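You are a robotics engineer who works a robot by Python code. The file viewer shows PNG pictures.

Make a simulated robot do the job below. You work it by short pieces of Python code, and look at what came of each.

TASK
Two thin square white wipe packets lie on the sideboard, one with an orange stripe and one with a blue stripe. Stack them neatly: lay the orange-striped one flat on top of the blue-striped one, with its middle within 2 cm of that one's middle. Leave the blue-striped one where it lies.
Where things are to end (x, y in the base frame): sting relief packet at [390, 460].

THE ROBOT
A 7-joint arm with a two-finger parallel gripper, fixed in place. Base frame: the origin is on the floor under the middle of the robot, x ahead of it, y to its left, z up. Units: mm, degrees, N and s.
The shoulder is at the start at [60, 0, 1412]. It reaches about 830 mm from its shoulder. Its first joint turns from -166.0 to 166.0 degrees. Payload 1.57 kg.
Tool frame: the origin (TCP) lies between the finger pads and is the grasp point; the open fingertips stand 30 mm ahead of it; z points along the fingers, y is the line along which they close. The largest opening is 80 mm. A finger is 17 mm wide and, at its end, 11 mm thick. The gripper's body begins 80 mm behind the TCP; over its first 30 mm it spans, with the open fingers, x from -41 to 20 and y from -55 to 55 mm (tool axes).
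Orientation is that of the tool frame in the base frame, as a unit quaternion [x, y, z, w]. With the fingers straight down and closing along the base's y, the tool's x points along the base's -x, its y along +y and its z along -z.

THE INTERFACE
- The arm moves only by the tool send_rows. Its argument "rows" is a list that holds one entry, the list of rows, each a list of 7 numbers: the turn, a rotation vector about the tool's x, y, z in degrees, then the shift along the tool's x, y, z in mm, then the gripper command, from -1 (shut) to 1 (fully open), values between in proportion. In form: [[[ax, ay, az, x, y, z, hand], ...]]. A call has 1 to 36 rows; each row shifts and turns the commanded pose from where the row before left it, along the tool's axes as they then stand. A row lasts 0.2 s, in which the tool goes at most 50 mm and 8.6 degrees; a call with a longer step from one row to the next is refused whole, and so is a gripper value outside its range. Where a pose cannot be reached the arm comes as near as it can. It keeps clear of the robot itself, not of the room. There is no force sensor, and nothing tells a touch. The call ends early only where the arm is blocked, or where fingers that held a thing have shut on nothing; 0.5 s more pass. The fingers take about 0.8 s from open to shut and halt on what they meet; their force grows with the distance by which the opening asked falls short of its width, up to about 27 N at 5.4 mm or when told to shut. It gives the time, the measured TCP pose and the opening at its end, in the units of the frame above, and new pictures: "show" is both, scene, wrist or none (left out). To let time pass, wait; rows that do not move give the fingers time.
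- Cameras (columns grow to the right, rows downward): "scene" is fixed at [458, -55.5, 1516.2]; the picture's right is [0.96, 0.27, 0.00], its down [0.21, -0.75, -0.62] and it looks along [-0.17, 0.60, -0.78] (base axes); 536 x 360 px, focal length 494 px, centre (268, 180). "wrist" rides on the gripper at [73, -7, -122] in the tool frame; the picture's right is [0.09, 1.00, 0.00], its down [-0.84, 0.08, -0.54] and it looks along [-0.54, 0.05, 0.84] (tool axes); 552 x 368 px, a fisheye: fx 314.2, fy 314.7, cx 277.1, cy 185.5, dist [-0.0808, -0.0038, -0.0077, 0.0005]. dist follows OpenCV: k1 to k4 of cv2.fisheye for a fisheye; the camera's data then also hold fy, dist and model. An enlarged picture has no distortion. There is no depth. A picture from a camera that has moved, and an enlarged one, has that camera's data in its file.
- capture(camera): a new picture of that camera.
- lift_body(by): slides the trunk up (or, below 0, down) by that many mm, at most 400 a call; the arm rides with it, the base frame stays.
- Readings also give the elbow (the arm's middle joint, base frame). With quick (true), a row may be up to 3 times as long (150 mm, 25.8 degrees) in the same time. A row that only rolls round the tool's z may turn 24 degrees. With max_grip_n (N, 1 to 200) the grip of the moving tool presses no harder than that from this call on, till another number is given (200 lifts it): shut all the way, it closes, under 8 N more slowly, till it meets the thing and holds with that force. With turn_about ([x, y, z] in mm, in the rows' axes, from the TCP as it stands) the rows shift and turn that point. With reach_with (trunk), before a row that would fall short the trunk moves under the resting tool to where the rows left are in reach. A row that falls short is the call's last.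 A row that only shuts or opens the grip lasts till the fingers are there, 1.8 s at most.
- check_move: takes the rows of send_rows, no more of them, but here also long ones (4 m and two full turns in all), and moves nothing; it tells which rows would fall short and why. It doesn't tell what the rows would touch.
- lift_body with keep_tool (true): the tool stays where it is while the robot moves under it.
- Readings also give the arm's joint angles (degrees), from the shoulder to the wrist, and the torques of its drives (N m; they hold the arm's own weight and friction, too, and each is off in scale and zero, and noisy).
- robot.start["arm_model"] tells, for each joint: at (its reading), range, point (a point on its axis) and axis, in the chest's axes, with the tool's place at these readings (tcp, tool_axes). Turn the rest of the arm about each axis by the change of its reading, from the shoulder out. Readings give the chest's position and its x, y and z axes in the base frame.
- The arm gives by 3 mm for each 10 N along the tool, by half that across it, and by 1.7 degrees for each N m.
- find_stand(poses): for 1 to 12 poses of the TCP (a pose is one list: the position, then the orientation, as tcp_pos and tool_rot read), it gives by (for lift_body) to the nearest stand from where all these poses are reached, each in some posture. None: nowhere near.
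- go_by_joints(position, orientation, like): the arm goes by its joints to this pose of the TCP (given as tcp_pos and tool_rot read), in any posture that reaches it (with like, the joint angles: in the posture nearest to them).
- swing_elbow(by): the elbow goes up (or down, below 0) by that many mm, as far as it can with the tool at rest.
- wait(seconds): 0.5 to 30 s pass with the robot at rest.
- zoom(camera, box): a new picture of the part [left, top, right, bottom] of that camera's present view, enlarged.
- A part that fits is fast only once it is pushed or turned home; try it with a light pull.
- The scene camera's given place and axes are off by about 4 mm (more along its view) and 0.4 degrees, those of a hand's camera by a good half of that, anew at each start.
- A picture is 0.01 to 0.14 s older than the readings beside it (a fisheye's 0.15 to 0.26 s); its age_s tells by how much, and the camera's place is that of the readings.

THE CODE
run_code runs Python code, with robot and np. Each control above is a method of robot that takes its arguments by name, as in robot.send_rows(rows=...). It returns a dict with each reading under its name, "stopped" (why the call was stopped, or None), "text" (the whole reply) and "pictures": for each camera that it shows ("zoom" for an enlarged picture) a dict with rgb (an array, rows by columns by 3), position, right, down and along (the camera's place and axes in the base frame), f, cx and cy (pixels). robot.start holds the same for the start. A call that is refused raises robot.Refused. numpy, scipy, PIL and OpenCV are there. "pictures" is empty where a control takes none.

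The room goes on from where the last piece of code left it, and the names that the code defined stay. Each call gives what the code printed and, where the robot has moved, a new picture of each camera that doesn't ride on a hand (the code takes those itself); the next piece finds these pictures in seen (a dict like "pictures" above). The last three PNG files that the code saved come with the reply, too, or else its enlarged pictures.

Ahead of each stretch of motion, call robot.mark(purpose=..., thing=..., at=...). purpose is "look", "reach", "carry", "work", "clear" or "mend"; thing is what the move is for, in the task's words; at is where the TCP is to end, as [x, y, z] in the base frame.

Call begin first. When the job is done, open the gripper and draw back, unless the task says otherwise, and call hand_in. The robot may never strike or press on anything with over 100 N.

Request:
begin()

```text
The code runs in /workdir/runs/start0.
clock: 0.0
tcp_pos: [128.0, 409.1, 1012.3]
tool_rot: [0.0, 1.0, -0.001, 0.0]
grip_width: 79.9
joint angles: [-77.3, 19.8, -4.1, 94.8, 1.5, -114.5, 81.8]
joint torques: [-1.44, 11.05, -0.59, 4.89, 0.01, -0.03, 0.04]
elbow: [84.5, 128.0, 1140.5]
trunk travel left (down, up): [-787.0, 203.0]
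chest position: [0.3, 0.7, 1412.4]
chest axes: [[1.0, 0.0, 0.0], [0.0, 1.0, 0.0], [0.0, 0.0, 1.0]]
at 0 s; pictures: scene
```

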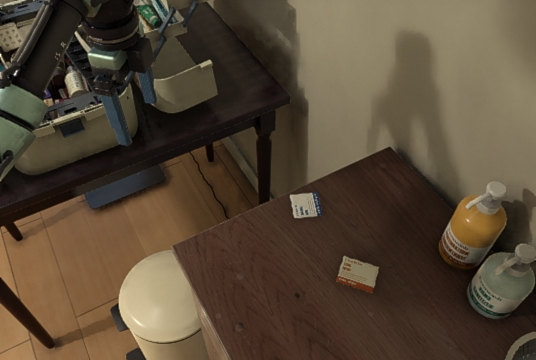

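```python
from PIL import Image
print(robot.start.keys())
print(robot.start['text'])
print(robot.start['arm_model'])
s=robot.capture(camera='scene'); print(s['text'])
sp=s['pictures']['scene']; print({k:v for k,v in sp.items() if k!='rgb'})
w=robot.capture(camera='wrist'); wp=w['pictures']['wrist']; print({k:v for k,v in wp.items() if k!='rgb'})
Image.fromarray(wp['rgb']).resize((1104,736),Image.LANCZOS).save('w0.png')
z=robot.zoom(camera='scene',box=[270,170,410,310]); zp=z['pictures']['zoom']; print({k:v for k,v in zp.items() if k!='rgb'}, zp['rgb'].shape)
Image.fromarray(zp['rgb']).save('z0.png')
Image.fromarray(sp['rgb']).resize((1072,720),Image.LANCZOS).save('s0.png')
```

```text
dict_keys(['stopped', 'text', 'clock', 'tcp_pos', 'tool_rot', 'grip_width', 'joint angles', 'joint torques', 'elbow', 'trunk travel left (down, up)', 'chest position', 'chest axes', 'pictures', 'arm_model'])
clock: 0.0
tcp_pos: [128.0, 409.1, 1012.3]
tool_rot: [0.0, 1.0, -0.001, 0.0]
grip_width: 79.9
joint angles: [-77.3, 19.8, -4.1, 94.8, 1.5, -114.5, 81.8]
joint torques: [-1.44, 11.05, -0.59, 4.89, 0.01, -0.03, 0.04]
elbow: [84.5, 128.0, 1140.5]
trunk travel left (down, up): [-787.0, 203.0]
chest position: [0.3, 0.7, 1412.4]
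chest axes: [[1.0, 0.0, 0.0], [0.0, 1.0, 0.0], [0.0, 0.0, 1.0]]
{'at': [-77.29, 19.77, -4.14, 94.82, 1.53, -114.54, 81.8], 'range': [[-164.0, 164.0], [-66.0, 124.0], [-147.0, 147.0], [2.0, 147.0], [-164.0, 164.0], [-115.0, 115.0], [-172.0, 172.0]], 'point': [[60.0, 0.0, 90.0], [60.0, 0.0, 0.0], [66.7, 29.7, -84.7], [86.4, 127.2, -272.1], [101.4, 225.9, -259.7], [127.8, 409.6, -175.0], [127.8, 409.6, -245.0]], 'axis': [[0.0, 0.0, -1.0], [0.9755, -0.22, 0.0], [0.0744, 0.33, -0.941], [0.9879, -0.1532, 0.0244], [0.1294, 0.9004, 0.4154], [0.9898, -0.1423, 0.0001], [0.0001, 0.0, -1.0]], 'slides': [False, False, False, False, False, False, False], 'tcp': [127.9, 409.6, -400.0], 'tool_axes': [[-1.0, -0.0003, -0.0001], [-0.0003, 1.0, 0.0], [0.0001, 0.0, -1.0]]}
taken
{'position': array([ 458. ,  -55.5, 1516.2]), 'right': array([0.9621, 0.2727, 0.    ]), 'down': array([ 0.213 , -0.7516, -0.6243]), 'along': array([-0.1702,  0.6006, -0.7812]), 'f': 494.5, 'cx': 268.0, 'cy': 180.0, 'age_s': 0.03}
{'position': array([  55. ,  404.3, 1133.8]), 'right': array([-9.280e-02,  9.957e-01, -2.000e-04]), 'down': array([0.8368, 0.0781, 0.5419]), 'along': array([ 0.5396,  0.0501, -0.8404]), 'f': 314.2, 'cx': 277.1, 'cy': 185.5, 'fy': 314.7, 'dist': array([-0.0808, -0.0038, -0.0077,  0.0005]), 'model': 'fisheye', 'age_s': 0.185}
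{'position': array([ 458. ,  -55.5, 1516.2]), 'right': array([0.9621, 0.2727, 0.    ]), 'down': array([ 0.213 , -0.7516, -0.6243]), 'along': array([-0.1702,  0.6006, -0.7812]), 'f': 1271.7, 'cx': 82.9, 'cy': 25.7, 'age_s': 0.03} (360, 536, 3)
at 0 s; pictures: w0.png, z0.png, s0.png
```

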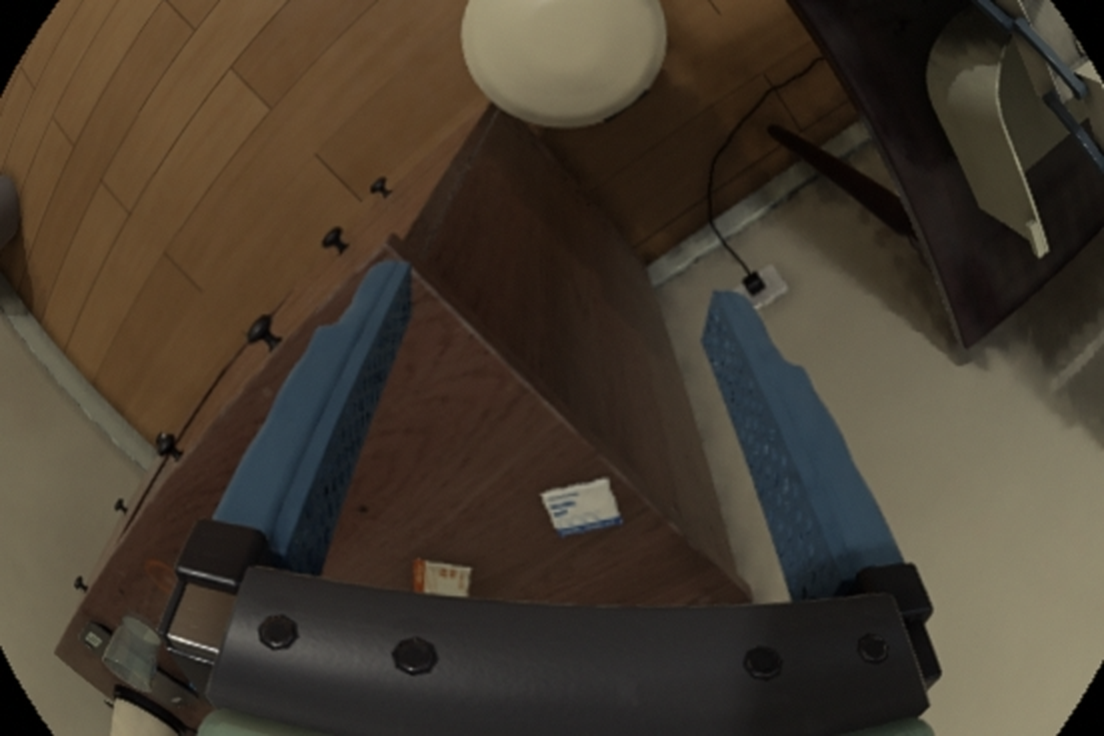

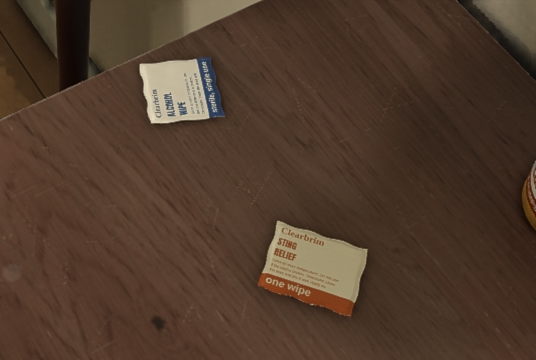

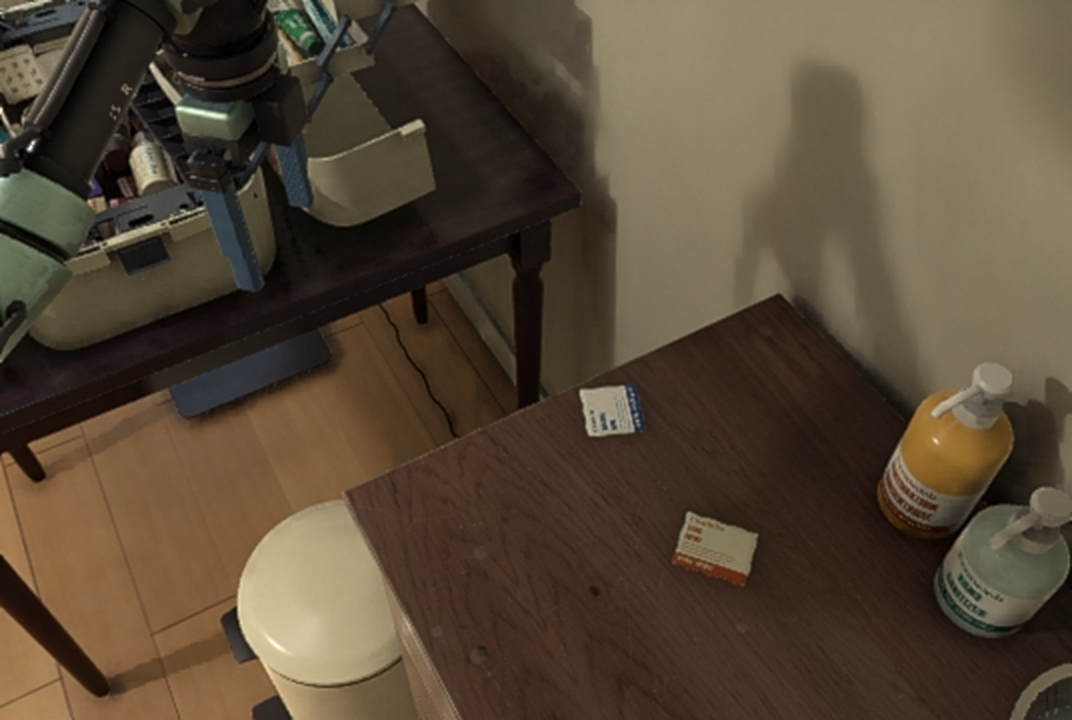

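```python
import cv2
def Z(cam,box,name,scale=2):
    p=robot.zoom(camera=cam,box=box)['pictures']['zoom']
    im=Image.fromarray(p['rgb']); im.resize((im.width*scale,im.height*scale),Image.LANCZOS).save(name)
    print(name,{k:v for k,v in p.items() if k!='rgb'},p['rgb'].shape)
    return p
zb=Z('scene',[270,180,345,230],'zb.png')
zo=Z('scene',[318,248,398,301],'zo.png')
zw=Z('wrist',[190,220,330,313],'zw.png')
```

```text
zb.png {'position': array([ 458. ,  -55.5, 1516.2]), 'right': array([0.9621, 0.2727, 0.    ]), 'down': array([ 0.213 , -0.7516, -0.6243]), 'along': array([-0.1702,  0.6006, -0.7812]), 'f': 3534.4, 'cx': -14.3, 'cy': 1.3, 'age_s': 0.03} (360, 536, 3)
zo.png {'position': array([ 458. ,  -55.5, 1516.2]), 'right': array([0.9621, 0.2727, 0.    ]), 'down': array([ 0.213 , -0.7516, -0.6243]), 'along': array([-0.1702,  0.6006, -0.7812]), 'f': 3313.5, 'cx': -335.0, 'cy': -453.1, 'age_s': 0.03} (360, 536, 3)
zw.png {'position': array([  55. ,  404.3, 1133.8]), 'right': array([-9.280e-02,  9.957e-01, -2.000e-04]), 'down': array([0.8368, 0.0781, 0.5419]), 'along': array([ 0.5396,  0.0501, -0.8404]), 'f': 1119.9, 'cx': 346.4, 'cy': -39.3, 'age_s': 0.185} (552, 552, 3)
at 0 s; pictures: zb.png, zo.png, zw.png
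```

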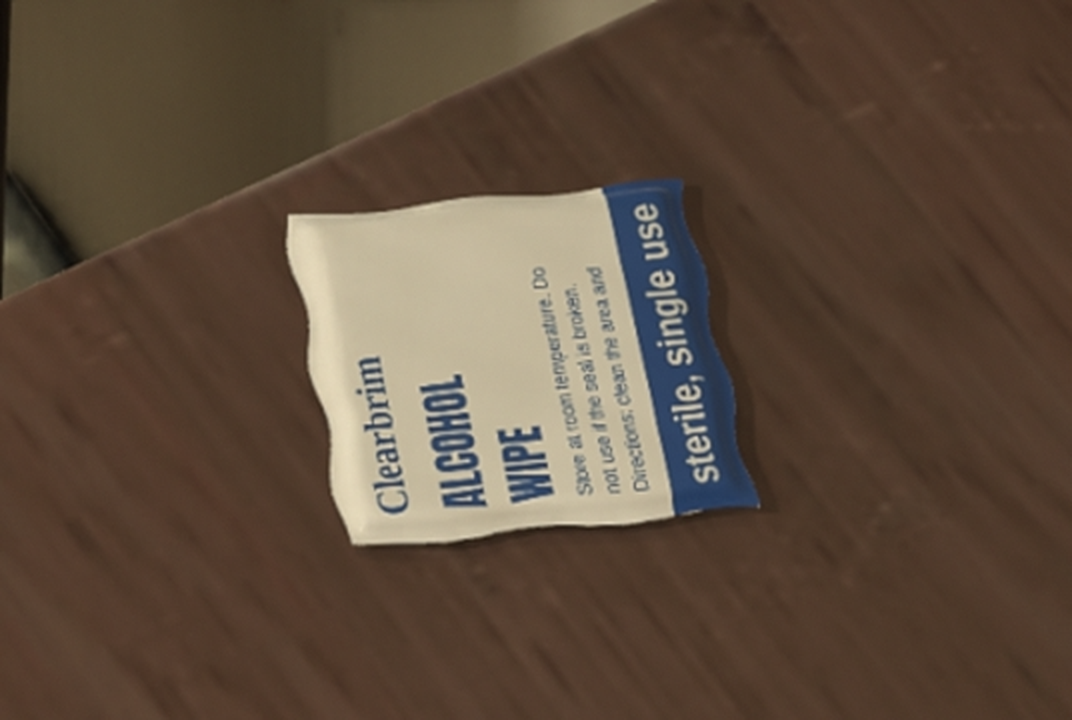

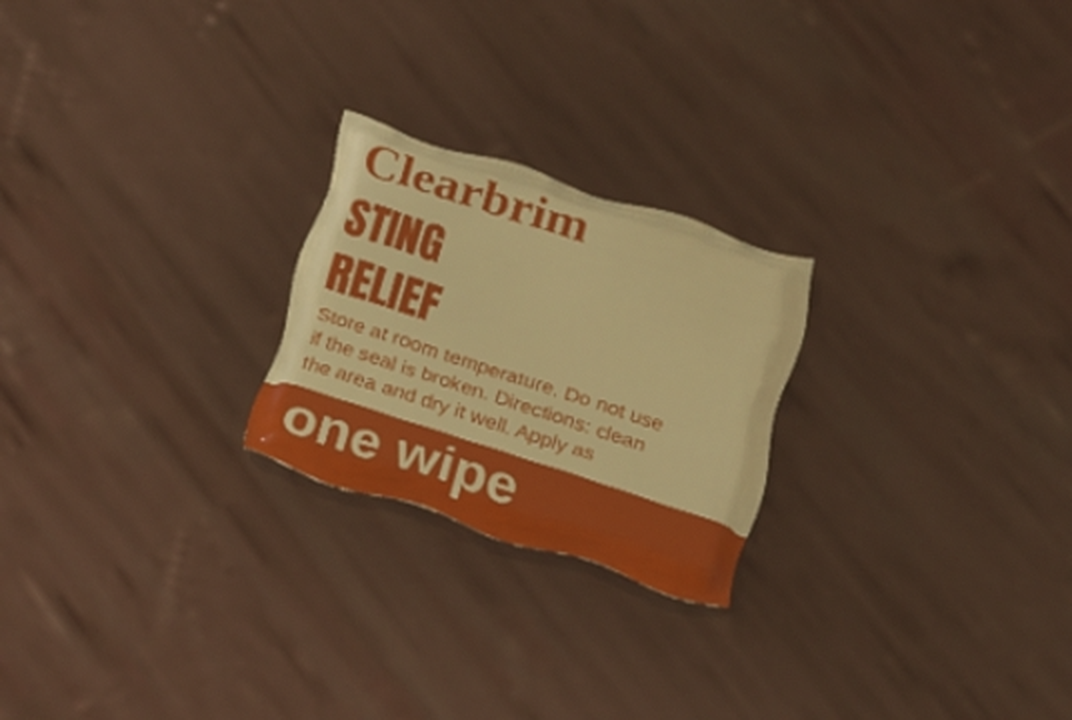

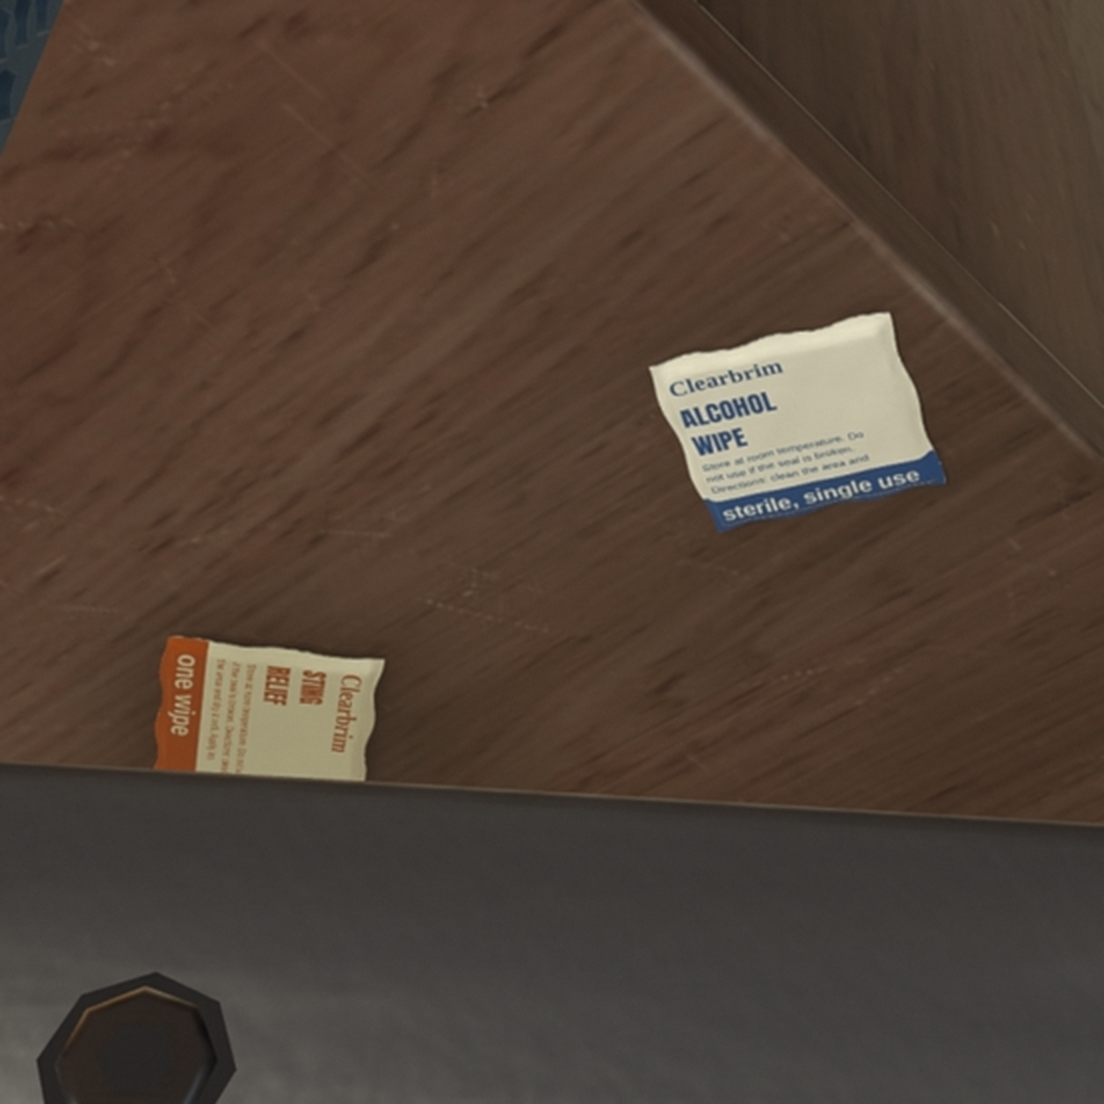

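```python
from scipy.spatial.transform import Rotation as Rot
def ray(p,u,v,sc=1):
    u=u/sc; v=v/sc
    if p.get('model')=='fisheye':
        K=np.array([[p['f'],0,p['cx']],[0,p['fy'],p['cy']],[0,0,1]])
        x,y=cv2.fisheye.undistortPoints(np.array([[[u,v]]],float),K,np.array(p['dist'],float))[0,0]
    else:
        x=(u-p['cx'])/p['f']; y=(v-p['cy'])/p['f']
    d=x*np.array(p['right'])+y*np.array(p['down'])+np.array(p['along'])
    return np.array(p['position'],float), d/np.linalg.norm(d)
def tri(*rs):
    A=np.zeros((3,3));b=np.zeros(3)
    for o,d in rs:
        M=np.eye(3)-np.outer(d,d);A+=M;b+=M@o
    X=np.linalg.solve(A,b)
    return X,[float(np.linalg.norm(np.cross(X-o,d))) for o,d in rs]
def onz(r,z):
    o,d=r; return o+d*(z-o[2])/d[2]
np.set_printoptions(precision=1,suppress=True)
B_s=[(353,544),(288,214),(683,179),(760,507)]
B_w=[(650,367),(890,312),(946,483),(718,532)]
for a,b in zip(B_s,B_w): print(tri(ray(zb,*a,2),ray(zw,*b,2)))
O_s=[(345,109),(814,259),(729,607),(243,447)]
for a,b in [(O_s[0],(385,659)),(O_s[3],(169,636))]: print(tri(ray(zo,*a,2),ray(zw,*b,2)))
print('corner',tri(ray(sp,345,492,2),ray(wp,392,234,2)), tri(ray(sp,595,591,2),ray(wp,363,509,2)))
```

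```text
(array([371.1, 424.1, 805.5]), [1.3264741522819048, 1.3264741522817023])
(array([351.2, 469.7, 806.5]), [1.198628022627181, 1.1986280226272754])
(array([397.6, 488.3, 806.4]), [0.8147171961953887, 0.8147171961953241])
(array([417.3, 442.6, 805.5]), [1.035648884085539, 1.0356488840854956])
(array([466.3, 373.4, 804.3]), [0.786878041244668, 0.7868780412446463])
(array([463.1, 325.5, 804. ]), [1.1454847548642988, 1.145484754864261])
corner (array([185.4, 319.5, 794.1]), [1.5209130042732146, 1.5209130042734285]) (array([409.9, 285.6, 801.6]), [0.9650334425567322, 0.9650334425567044])
at 0 s; pictures: none, as the robot has not moved
```

```python
Bp=np.array([onz(ray(zb,*a,2),805) for a in B_s]); Op=np.array([onz(ray(zo,*a,2),805) for a in O_s])
for P in (Bp,Op):
    print(P,P.mean(0))
    for i in range(4):
        d=P[(i+1)%4]-P[i]; print(round(np.linalg.norm(d),1), round(np.degrees(np.arctan2(d[1],d[0])),1))
for a in [(345,492),(779,294),(440,718),(935,515),(990,605),(910,400)]: print(a,onz(ray(sp,*a,2),802))
zf=Z('wrist',[90,100,470,320],'zf.png')
zg=Z('scene',[60,20,210,160],'zg.png')
```

```text
[[370.5 423.  805. ]
 [350.6 469.4 805. ]
 [397.3 488.4 805. ]
 [416.9 441.8 805. ]] [383.9 455.6 805. ]
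50.5 113.2
50.3 22.1
50.5 -67.1
50.1 -157.9
[[465.9 372.1 805. ]
 [524.  367.2 805. ]
 [520.8 319.1 805. ]
 [462.6 323.9 805. ]] [493.3 345.6 805. ]
58.3 -4.9
48.2 -93.8
58.4 175.3
48.4 86.0
(345, 492) [187.4 314.3 802. ]
(779, 294) [508.2 637.7 802. ]
(440, 718) [325.8 158.7 802. ]
(935, 515) [662.2 426.2 802. ]
(990, 605) [705.4 356.3 802. ]
(910, 400) [637.1 540.8 802. ]
zf.png {'position': array([  55. ,  404.3, 1133.8]), 'right': array([-0.1,  1. , -0. ]), 'down': array([0.8, 0.1, 0.5]), 'along': array([ 0.5,  0.1, -0.8]), 'f': 340.4, 'cx': 269.4, 'cy': 235.5, 'age_s': 0.185} (552, 552, 3)
zg.png {'position': array([ 458. ,  -55.5, 1516.2]), 'right': array([1. , 0.3, 0. ]), 'down': array([ 0.2, -0.8, -0.6]), 'along': array([-0.2,  0.6, -0.8]), 'f': 1271.7, 'cx': 610.0, 'cy': 411.4, 'age_s': 0.03} (360, 536, 3)
at 0 s; pictures: zf.png, zg.png
```

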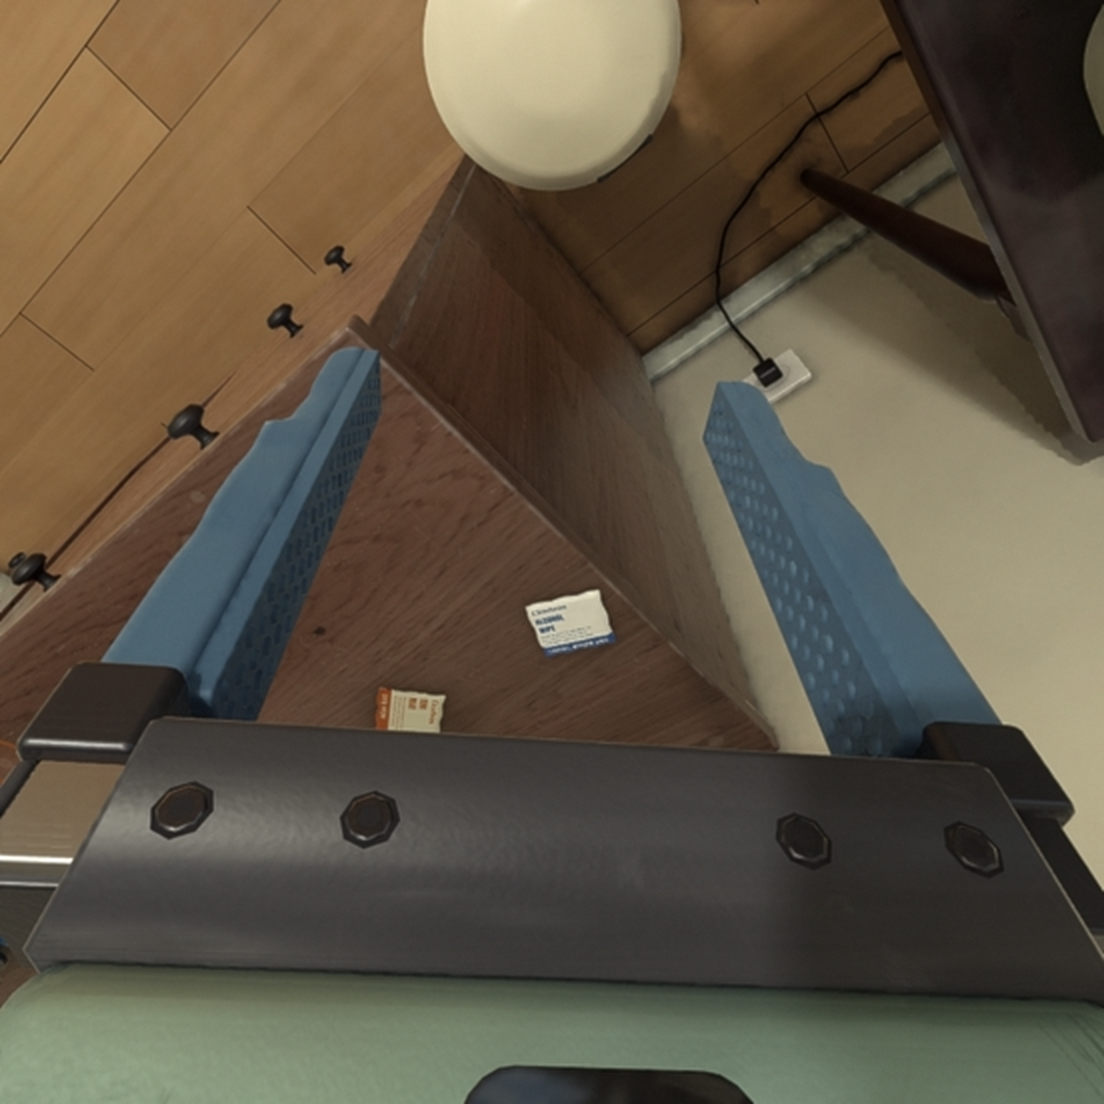

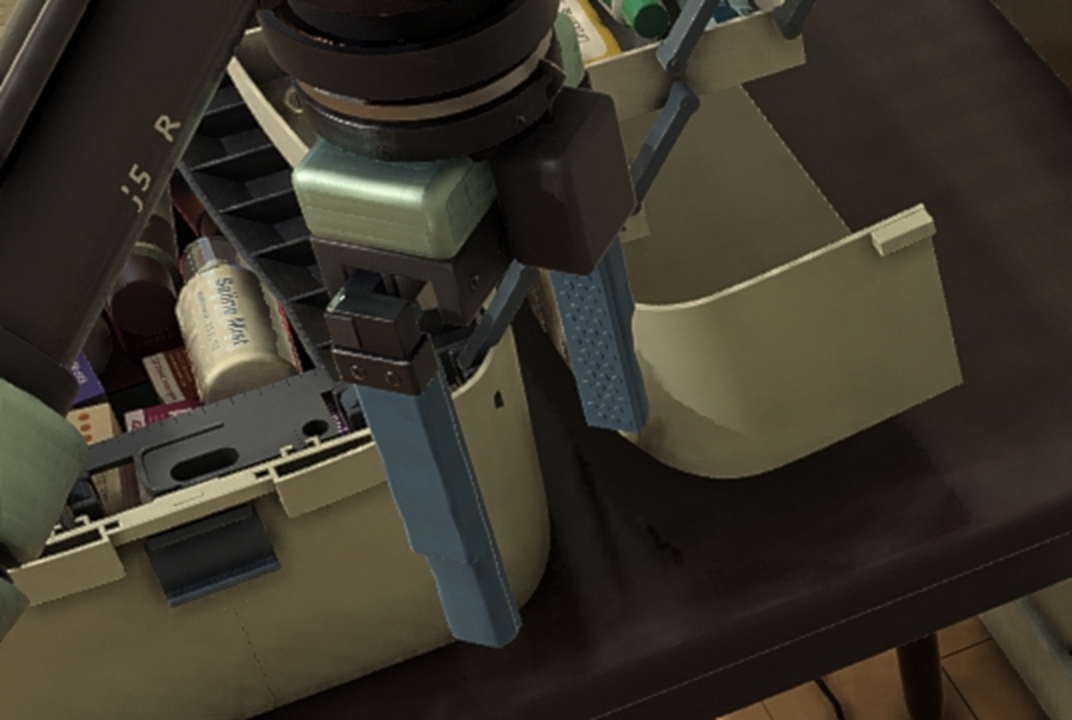

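```python
R0=Rot.from_quat([0,1,0,0])
def Rz(a): return Rot.from_euler('z',a,degrees=True)*R0
poses=[[493,346,832]+list(Rz(-4.3).as_quat()),[493,346,900]+list(Rz(-4.3).as_quat()),[384,456,836]+list(Rz(22.5).as_quat()),[384,456,930]+list(Rz(22.5).as_quat())]
poses=[[float(x) for x in p] for p in poses]
print(robot.find_stand(poses=poses)['text'])
print(robot.find_stand(poses=poses+[[520,365,828]+poses[0][3:]])['text'])
am=robot.start['arm_model']
def fk(q,chest=np.array([0,0,1412.4])):
    R=Rot.identity(); t=np.zeros(3); pts=[]
    for i in range(7):
        p=np.array(am['point'][i]); a=np.array(am['axis'][i]); a=a/np.linalg.norm(a)
        pts.append(R.apply(p)+t+chest)
        Ri=Rot.from_rotvec(a*np.radians(q[i]-am['at'][i])); ti=p-Ri.apply(p)
        t=R.apply(ti)+t; R=R*Ri
    return R.apply(am['tcp'])+t+chest, R*Rot.from_matrix(np.array(am['tool_axes']).T), np.array(pts)
from scipy.optimize import least_squares
def ik(p,R,dz,q0=None):
    q0=np.array(am['at']) if q0 is None else q0
    lo,hi=np.array(am['range']).T
    def f(q):
        a,b,_=fk(q,np.array([0,0,1412.4+dz])); return np.r_[a-p,300*(b*R.inv()).as_rotvec(),0.01*(q-q0)]
    r=least_squares(f,np.clip(q0,lo+.01,hi-.01),bounds=(lo,hi)); return r.x,np.linalg.norm(r.fun[:6])
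for dz in (-100,-130,-160,-200,-250):
    q,e=ik(np.array([493,346,832]),Rz(-4.3),dz); print(dz,q,round(e,1),fk(q,np.array([0,0,1412.4+dz]))[2][3])
print('other table corner',tri(ray(sp,581,196,2),ray(wp,967,347,2)), tri(ray(sp,422,121,2),ray(wp,1045,255,2)))
```

```text
by: -300.0
by: None
-100 [-38.5  59.4  -1.4  11.6   1.2 -70.3  43.1] 6.0 [ 273.7  170.8 1185.6]
-130 [-38.2  54.9  -1.9  25.9   1.6 -80.8  43.3] 0.0 [ 266.   163.3 1134.7]
-160 [-38.2  51.9  -1.3  37.4   1.  -89.3  43.3] 0.0 [ 259.7  158.  1090.9]
-200 [-38.2  51.2  -1.   46.2   0.7 -97.4  43.2] 0.0 [ 258.2  156.9 1048.1]
-250 [ -38.1   52.8   -1.1   52.9    0.9 -105.7   43.3] 0.0 [ 261.9  159.4 1005.1]
other table corner (array([264.5, 827.9, 705.5]), [0.6687122861897579, 0.6687122861897232]) (array([113.7, 721.4, 863.1]), [0.6313614395861905, 0.631361439586157])
at 0 s; pictures: scene
```

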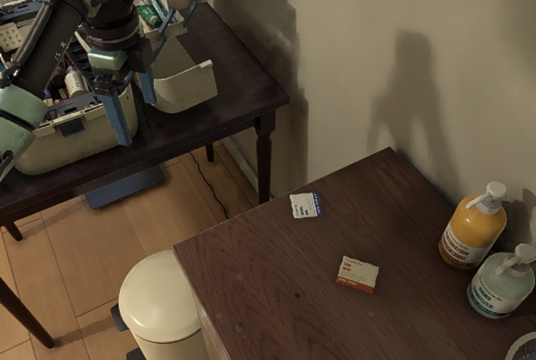

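```python
for p in poses+[[520,365,828]+poses[0][3:],[493,346,860]+poses[0][3:],[493,346,828]+poses[0][3:],[440,355,930]+poses[0][3:],[300,380,1012]+poses[0][3:]]:
    print(p[:3],robot.find_stand(poses=[p])['text'])
cmd_p=np.array(robot.start['tcp_pos'],float); cmd_R=Rot.from_quat(robot.start['tool_rot'])
def rows_for(path,p=None,R=None):
    p=cmd_p.copy() if p is None else p; R=cmd_R if R is None else R; rows=[]
    for P,Q,g in path:
        rv=np.degrees((R.inv()*Q).as_rotvec()); sh=R.inv().apply(np.array(P,float)-p)
        rows.append([float(x) for x in (*rv,*sh,g)]); p=np.array(P,float); R=Q
    return rows
print(robot.check_move(rows=[rows_for([([300,380,1012],Rz(-2),1),([440,355,1012],Rz(-4.3),1),([493,346,1012],Rz(-4.3),1),([493,346,980],Rz(-4.3),1),([493,346,832],Rz(-4.3),1)])])['text'])
```

```text
[493.0, 346.0, 832.0] by: -300.0
[493.0, 346.0, 900.0] by: -300.0
[384.0, 456.0, 836.0] by: -300.0
[384.0, 456.0, 930.0] by: -200.0
[520, 365, 828] by: None
[493, 346, 860] by: -300.0
[493, 346, 828] by: -300.0
[440, 355, 930] by: -200.0
[300, 380, 1012] by: 0.0
would fall short: row 5 (row 5: the arm is stretched; short by 116.0 mm and 0.0 degrees; the last pose is in reach with the trunk moved by -150.0 mm; with reach_with the robot looks for a place from which the rows are in reach)
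at 0 s; pictures: scene
```

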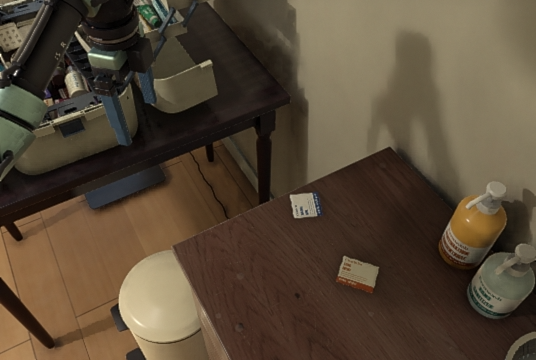

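```python
def Zq(cam,box): return robot.zoom(camera=cam,box=box)['pictures']['zoom']
ftL80=Zq('wrist',[165,110,235,180]); ftR80=Zq('wrist',[330,125,400,195])
v0=[Zq('wrist',b) for b in ([255,220,325,290],[185,240,255,310],[160,190,250,280],[220,190,310,280])]
def smooth(p1,R1,g0,g1,n):
    path=[]
    rv=(cmd_R.inv()*R1).as_rotvec()
    for i in range(1,n+1):
        t=i/n; s=t*t*(3-2*t)
        path.append((cmd_p+(np.array(p1,float)-cmd_p)*s,cmd_R*Rot.from_rotvec(rv*s),g0+(g1-g0)*t))
    return path
def go(path,**kw):
    global cmd_p,cmd_R
    r=robot.send_rows(rows=[rows_for(path)],**kw)
    cmd_p=np.array(path[-1][0],float); cmd_R=path[-1][1]
    print(r['text']); return r
robot.mark(purpose='reach',thing='orange-striped wipe packet',at=[493,346,1020])
r=go(smooth([493,346,1020],Rz(-4.3),0.75,0.75,13))
w1=robot.capture(camera='wrist')['pictures']['wrist']
Image.fromarray(w1['rgb']).resize((1104,736),Image.LANCZOS).save('w1.png')
```

```text
clock: 3.1
tcp_pos: [493.0, 347.2, 1019.6]
tool_rot: [0.037, 0.999, 0.0, 0.001]
grip_width: 70.0
joint angles: [-40.0, 51.1, 3.4, 44.3, -2.6, -95.1, 41.8]
joint torques: [-1.21, 15.72, -1.23, 5.3, -0.05, -0.12, 0.04]
elbow: [256.8, 160.3, 1245.1]
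joints allow a turn about the tool's z of: [140.0, -230.0]
trunk travel left (down, up): [-787.0, 203.0]
chest position: [0.3, 0.7, 1412.4]
chest axes: [[1.0, 0.0, 0.0], [0.0, 1.0, 0.0], [0.0, 0.0, 1.0]]
at 3 s; pictures: scene, w1.png
```

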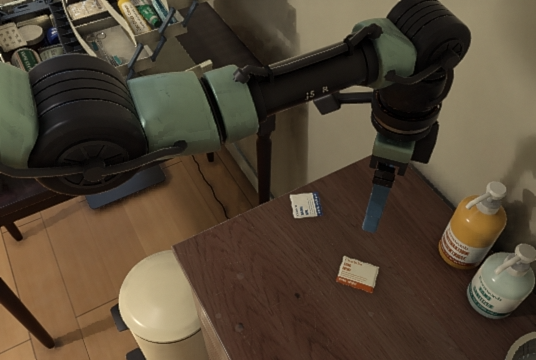

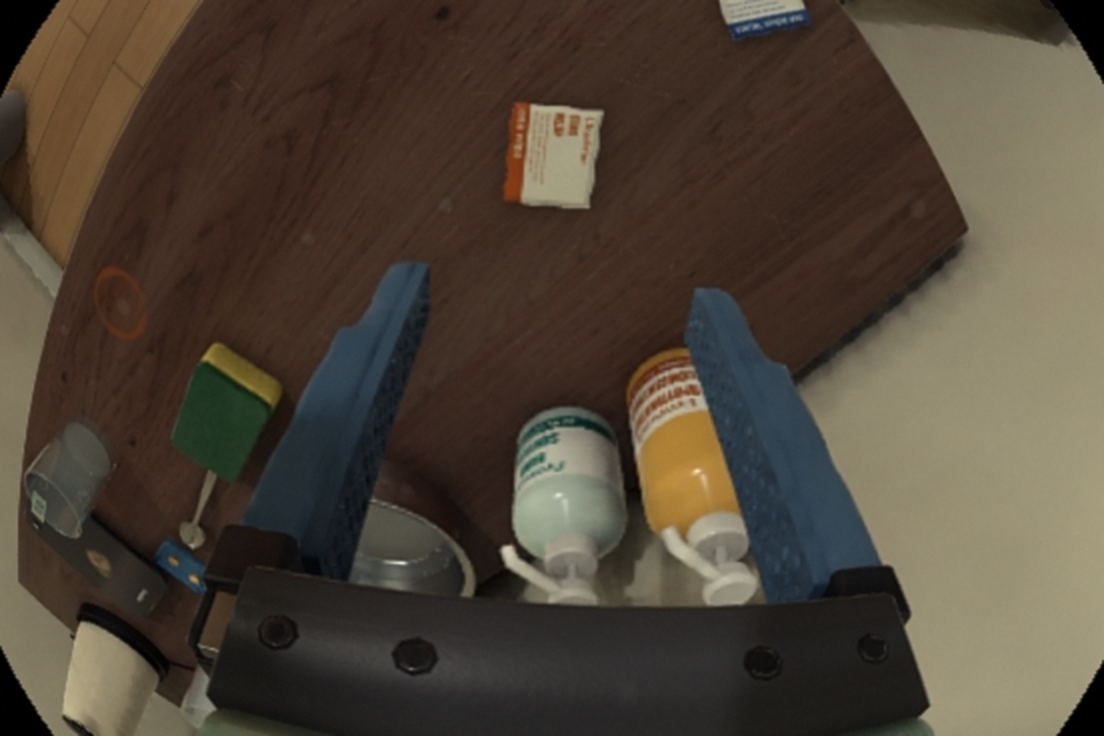

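```python
r1=r
z1=Z('wrist',[237,38,317,118],'z1.png')
z1b=Z('wrist',[190,0,420,150],'z1b.png')
ftL70=Zq('wrist',[175,110,245,180]); ftR70=Zq('wrist',[320,125,390,195])
Image.fromarray(np.hstack([ftL80['rgb'],ftR80['rgb']])).save('ft.png')
```

```text
z1.png {'position': array([ 419.3,  344.9, 1140.8]), 'right': array([-0.,  1.,  0.]), 'down': array([0.8, 0. , 0.5]), 'along': array([ 0.5,  0. , -0.8]), 'f': 1820.6, 'cx': 276.2, 'cy': 949.6, 'age_s': 0.196} (552, 552, 3)
z1b.png {'position': array([ 419.3,  344.9, 1140.8]), 'right': array([-0.,  1.,  0.]), 'down': array([0.8, 0. , 0.5]), 'along': array([ 0.5,  0. , -0.8]), 'f': 578.2, 'cx': 197.7, 'cy': 538.1, 'age_s': 0.196} (552, 552, 3)
at 3 s; pictures: z1.png, z1b.png, ft.png
```

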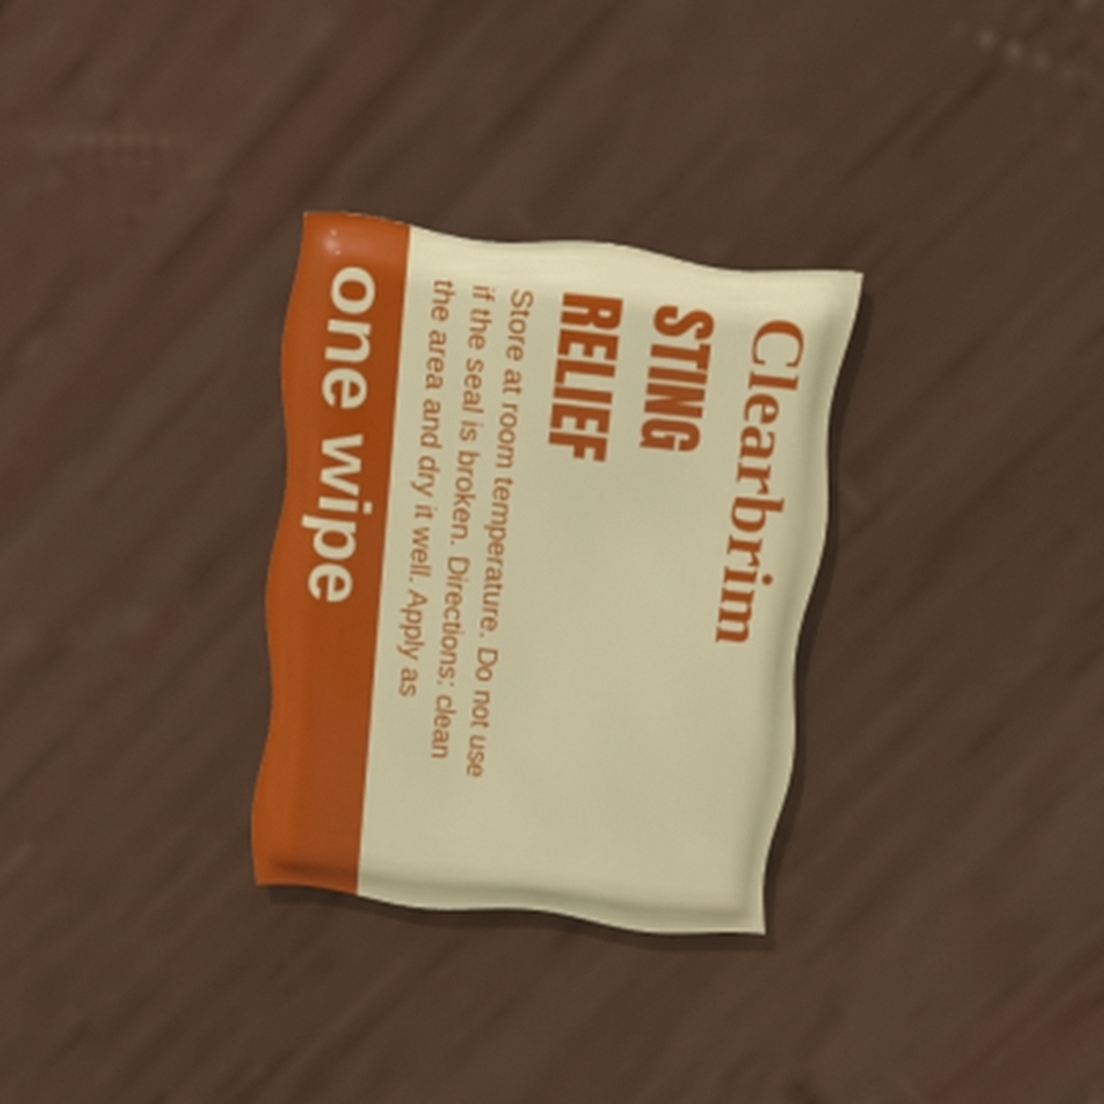

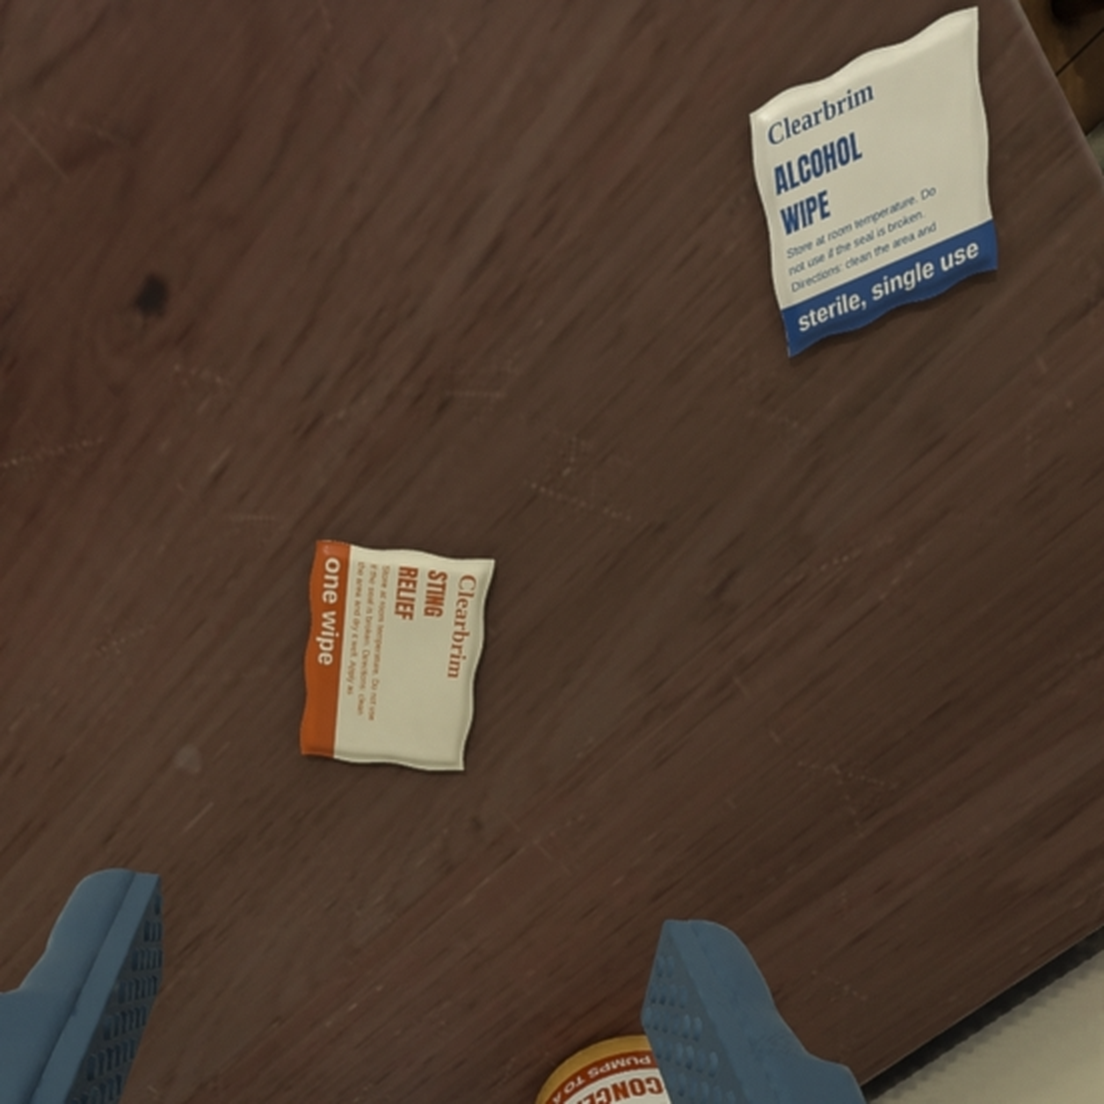

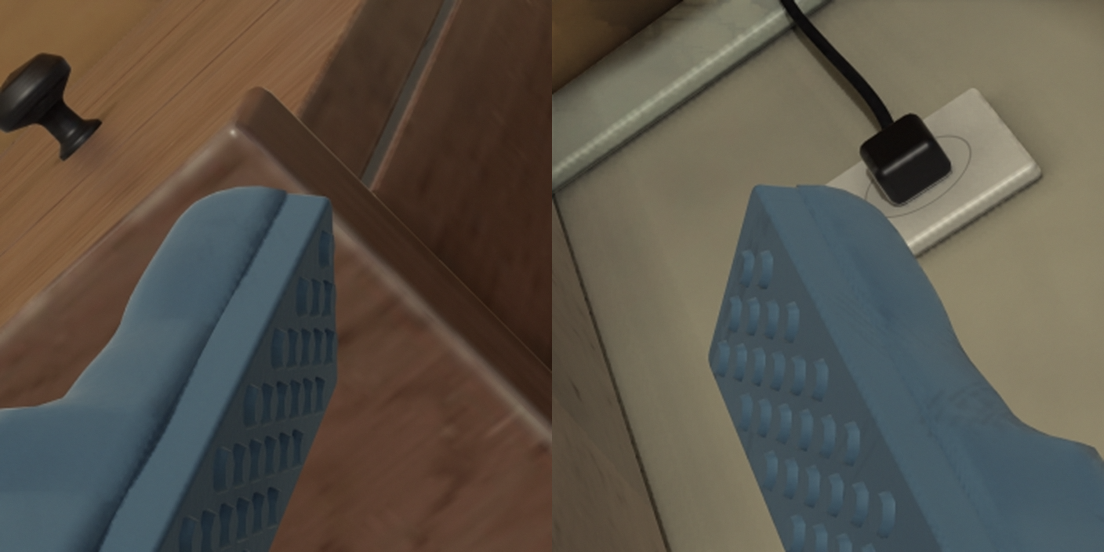

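```python
O_1=[(863,273),(766,935),(257,884),(304,212)]
O_w={0:(385,659),3:(169,636)}
B_1=[(750,114),(977,7),(997,269),(790,357)]
for i in range(4):
    print('O',i,tri(ray(zo,*O_s[i],2),ray(z1,*O_1[i],2)), tri(ray(zw,*O_w[i],2),ray(z1,*O_1[i],2)) if i in O_w else '')
for i in range(4):
    print('B',i,tri(ray(zb,*B_s[i],2),ray(z1b,*B_1[i],2)), tri(ray(zw,*B_w[i],2),ray(z1b,*B_1[i],2)))
Rs=Rot.from_quat(robot.start['tool_rot']); ps=np.array(robot.start['tcp_pos'])
for p,uv in [(ftL80,(331,197)),(ftL80,(337,380)),(ftR80,(754-552,185)),(ftR80,(708-552,362))]:
    o,d=ray(p,*uv); o=Rs.inv().apply(o-ps); d=Rs.inv().apply(d); print(o,onz((o,d),30))
```

```text
O 0 (array([468.5, 371.7, 807.3]), [2.728121313891911, 2.728121313891824]) (array([472.3, 373.3, 800.1]), [0.22460384923404145, 0.2246038492340038])
O 1 (array([525.7, 366.2, 808.7]), [2.234685010408846, 2.2346850104088416]) 
O 2 (array([522.6, 319.2, 806.7]), [2.0944179677774364, 2.0944179677771944]) 
O 3 (array([465.1, 324.6, 805.1]), [2.6223139281131704, 2.6223139281131225]) (array([468.4, 325.2, 800.7]), [0.3208317929194902, 0.32083179291951175])
B 0 (array([373.8, 425. , 801.5]), [3.6347808491337807, 3.634780849133863]) (array([377.3, 425.4, 800.2]), [0.15058889857924254, 0.15058889857933414])
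B 1 (array([353.9, 472.5, 799.5]), [4.069476202427578, 4.069476202427603]) (array([358.1, 471.9, 799.9]), [0.14842570112460063, 0.1484257011245915])
B 2 (array([401.4, 486.4, 808.3]), [3.918638812448031, 3.918638812448058]) (array([405. , 490.5, 800. ]), [0.10358322029843703, 0.10358322029825613])
B 3 (array([420.5, 441.5, 806.5]), [3.4951970321312418, 3.4951970321313013]) (array([424. , 444. , 800.4]), [0.04567193037687038, 0.04567193037688412])
[  73.    -5.  -121.5] [  6.2 -36.6  30. ]
[  73.    -5.  -121.5] [-10.  -36.7  30. ]
[  73.    -5.  -121.5] [ 5.8 45.2 30. ]
[  73.    -5.  -121.5] [-10.7  45.2  30. ]
at 3 s; pictures: none, as the robot has not moved
```

```python
v1=[Zq('wrist',b) for b in ([190,0,280,90],[280,0,370,90],[200,60,290,150],[270,70,360,160],[340,0,420,60])]
robot.mark(purpose='reach',thing='orange-striped wipe packet',at=[493,346,860])
r2=robot.lift_body(by=-160); print(r2['text'])
cmd_p=cmd_p+[0,0,-160]
w2=robot.capture(camera='wrist')['pictures']['wrist']
Image.fromarray(w2['rgb']).resize((1104,736),Image.LANCZOS).save('w2.png')
z2=Z('wrist',[190,50,370,230],'z2.png')
zs2=Z('scene',[305,210,440,300],'zs2.png')
```

```text
clock: 5.8
tcp_pos: [492.4, 346.2, 860.9]
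tool_rot: [0.036, 0.999, 0.0, 0.002]
grip_width: 70.0
joint angles: [-40.3, 51.1, 4.2, 44.4, -3.3, -95.2, 41.5]
joint torques: [-1.0, 16.74, -1.07, 4.58, 0.03, 0.01, 0.06]
elbow: [254.6, 162.3, 1084.8]
trunk travel left (down, up): [-627.0, 363.0]
chest position: [-0.4, 0.3, 1252.1]
chest axes: [[1.0, 0.0, 0.0], [0.0, 1.0, 0.0], [0.0, 0.0, 1.0]]
z2.png {'position': array([419.3, 344.8, 982.1]), 'right': array([-0.,  1.,  0.]), 'down': array([0.8, 0. , 0.5]), 'along': array([ 0.5,  0. , -0.8]), 'f': 851.4, 'cx': 266.0, 'cy': 420.6, 'age_s': 0.206} (552, 552, 3)
zs2.png {'position': array([ 458. ,  -55.5, 1516.2]), 'right': array([1. , 0.3, 0. ]), 'down': array([ 0.2, -0.8, -0.6]), 'along': array([-0.2,  0.6, -0.8]), 'f': 1963.5, 'cx': -146.9, 'cy': -117.8, 'age_s': 0.051} (360, 536, 3)
at 6 s; pictures: scene, w2.png, z2.png, zs2.png
```

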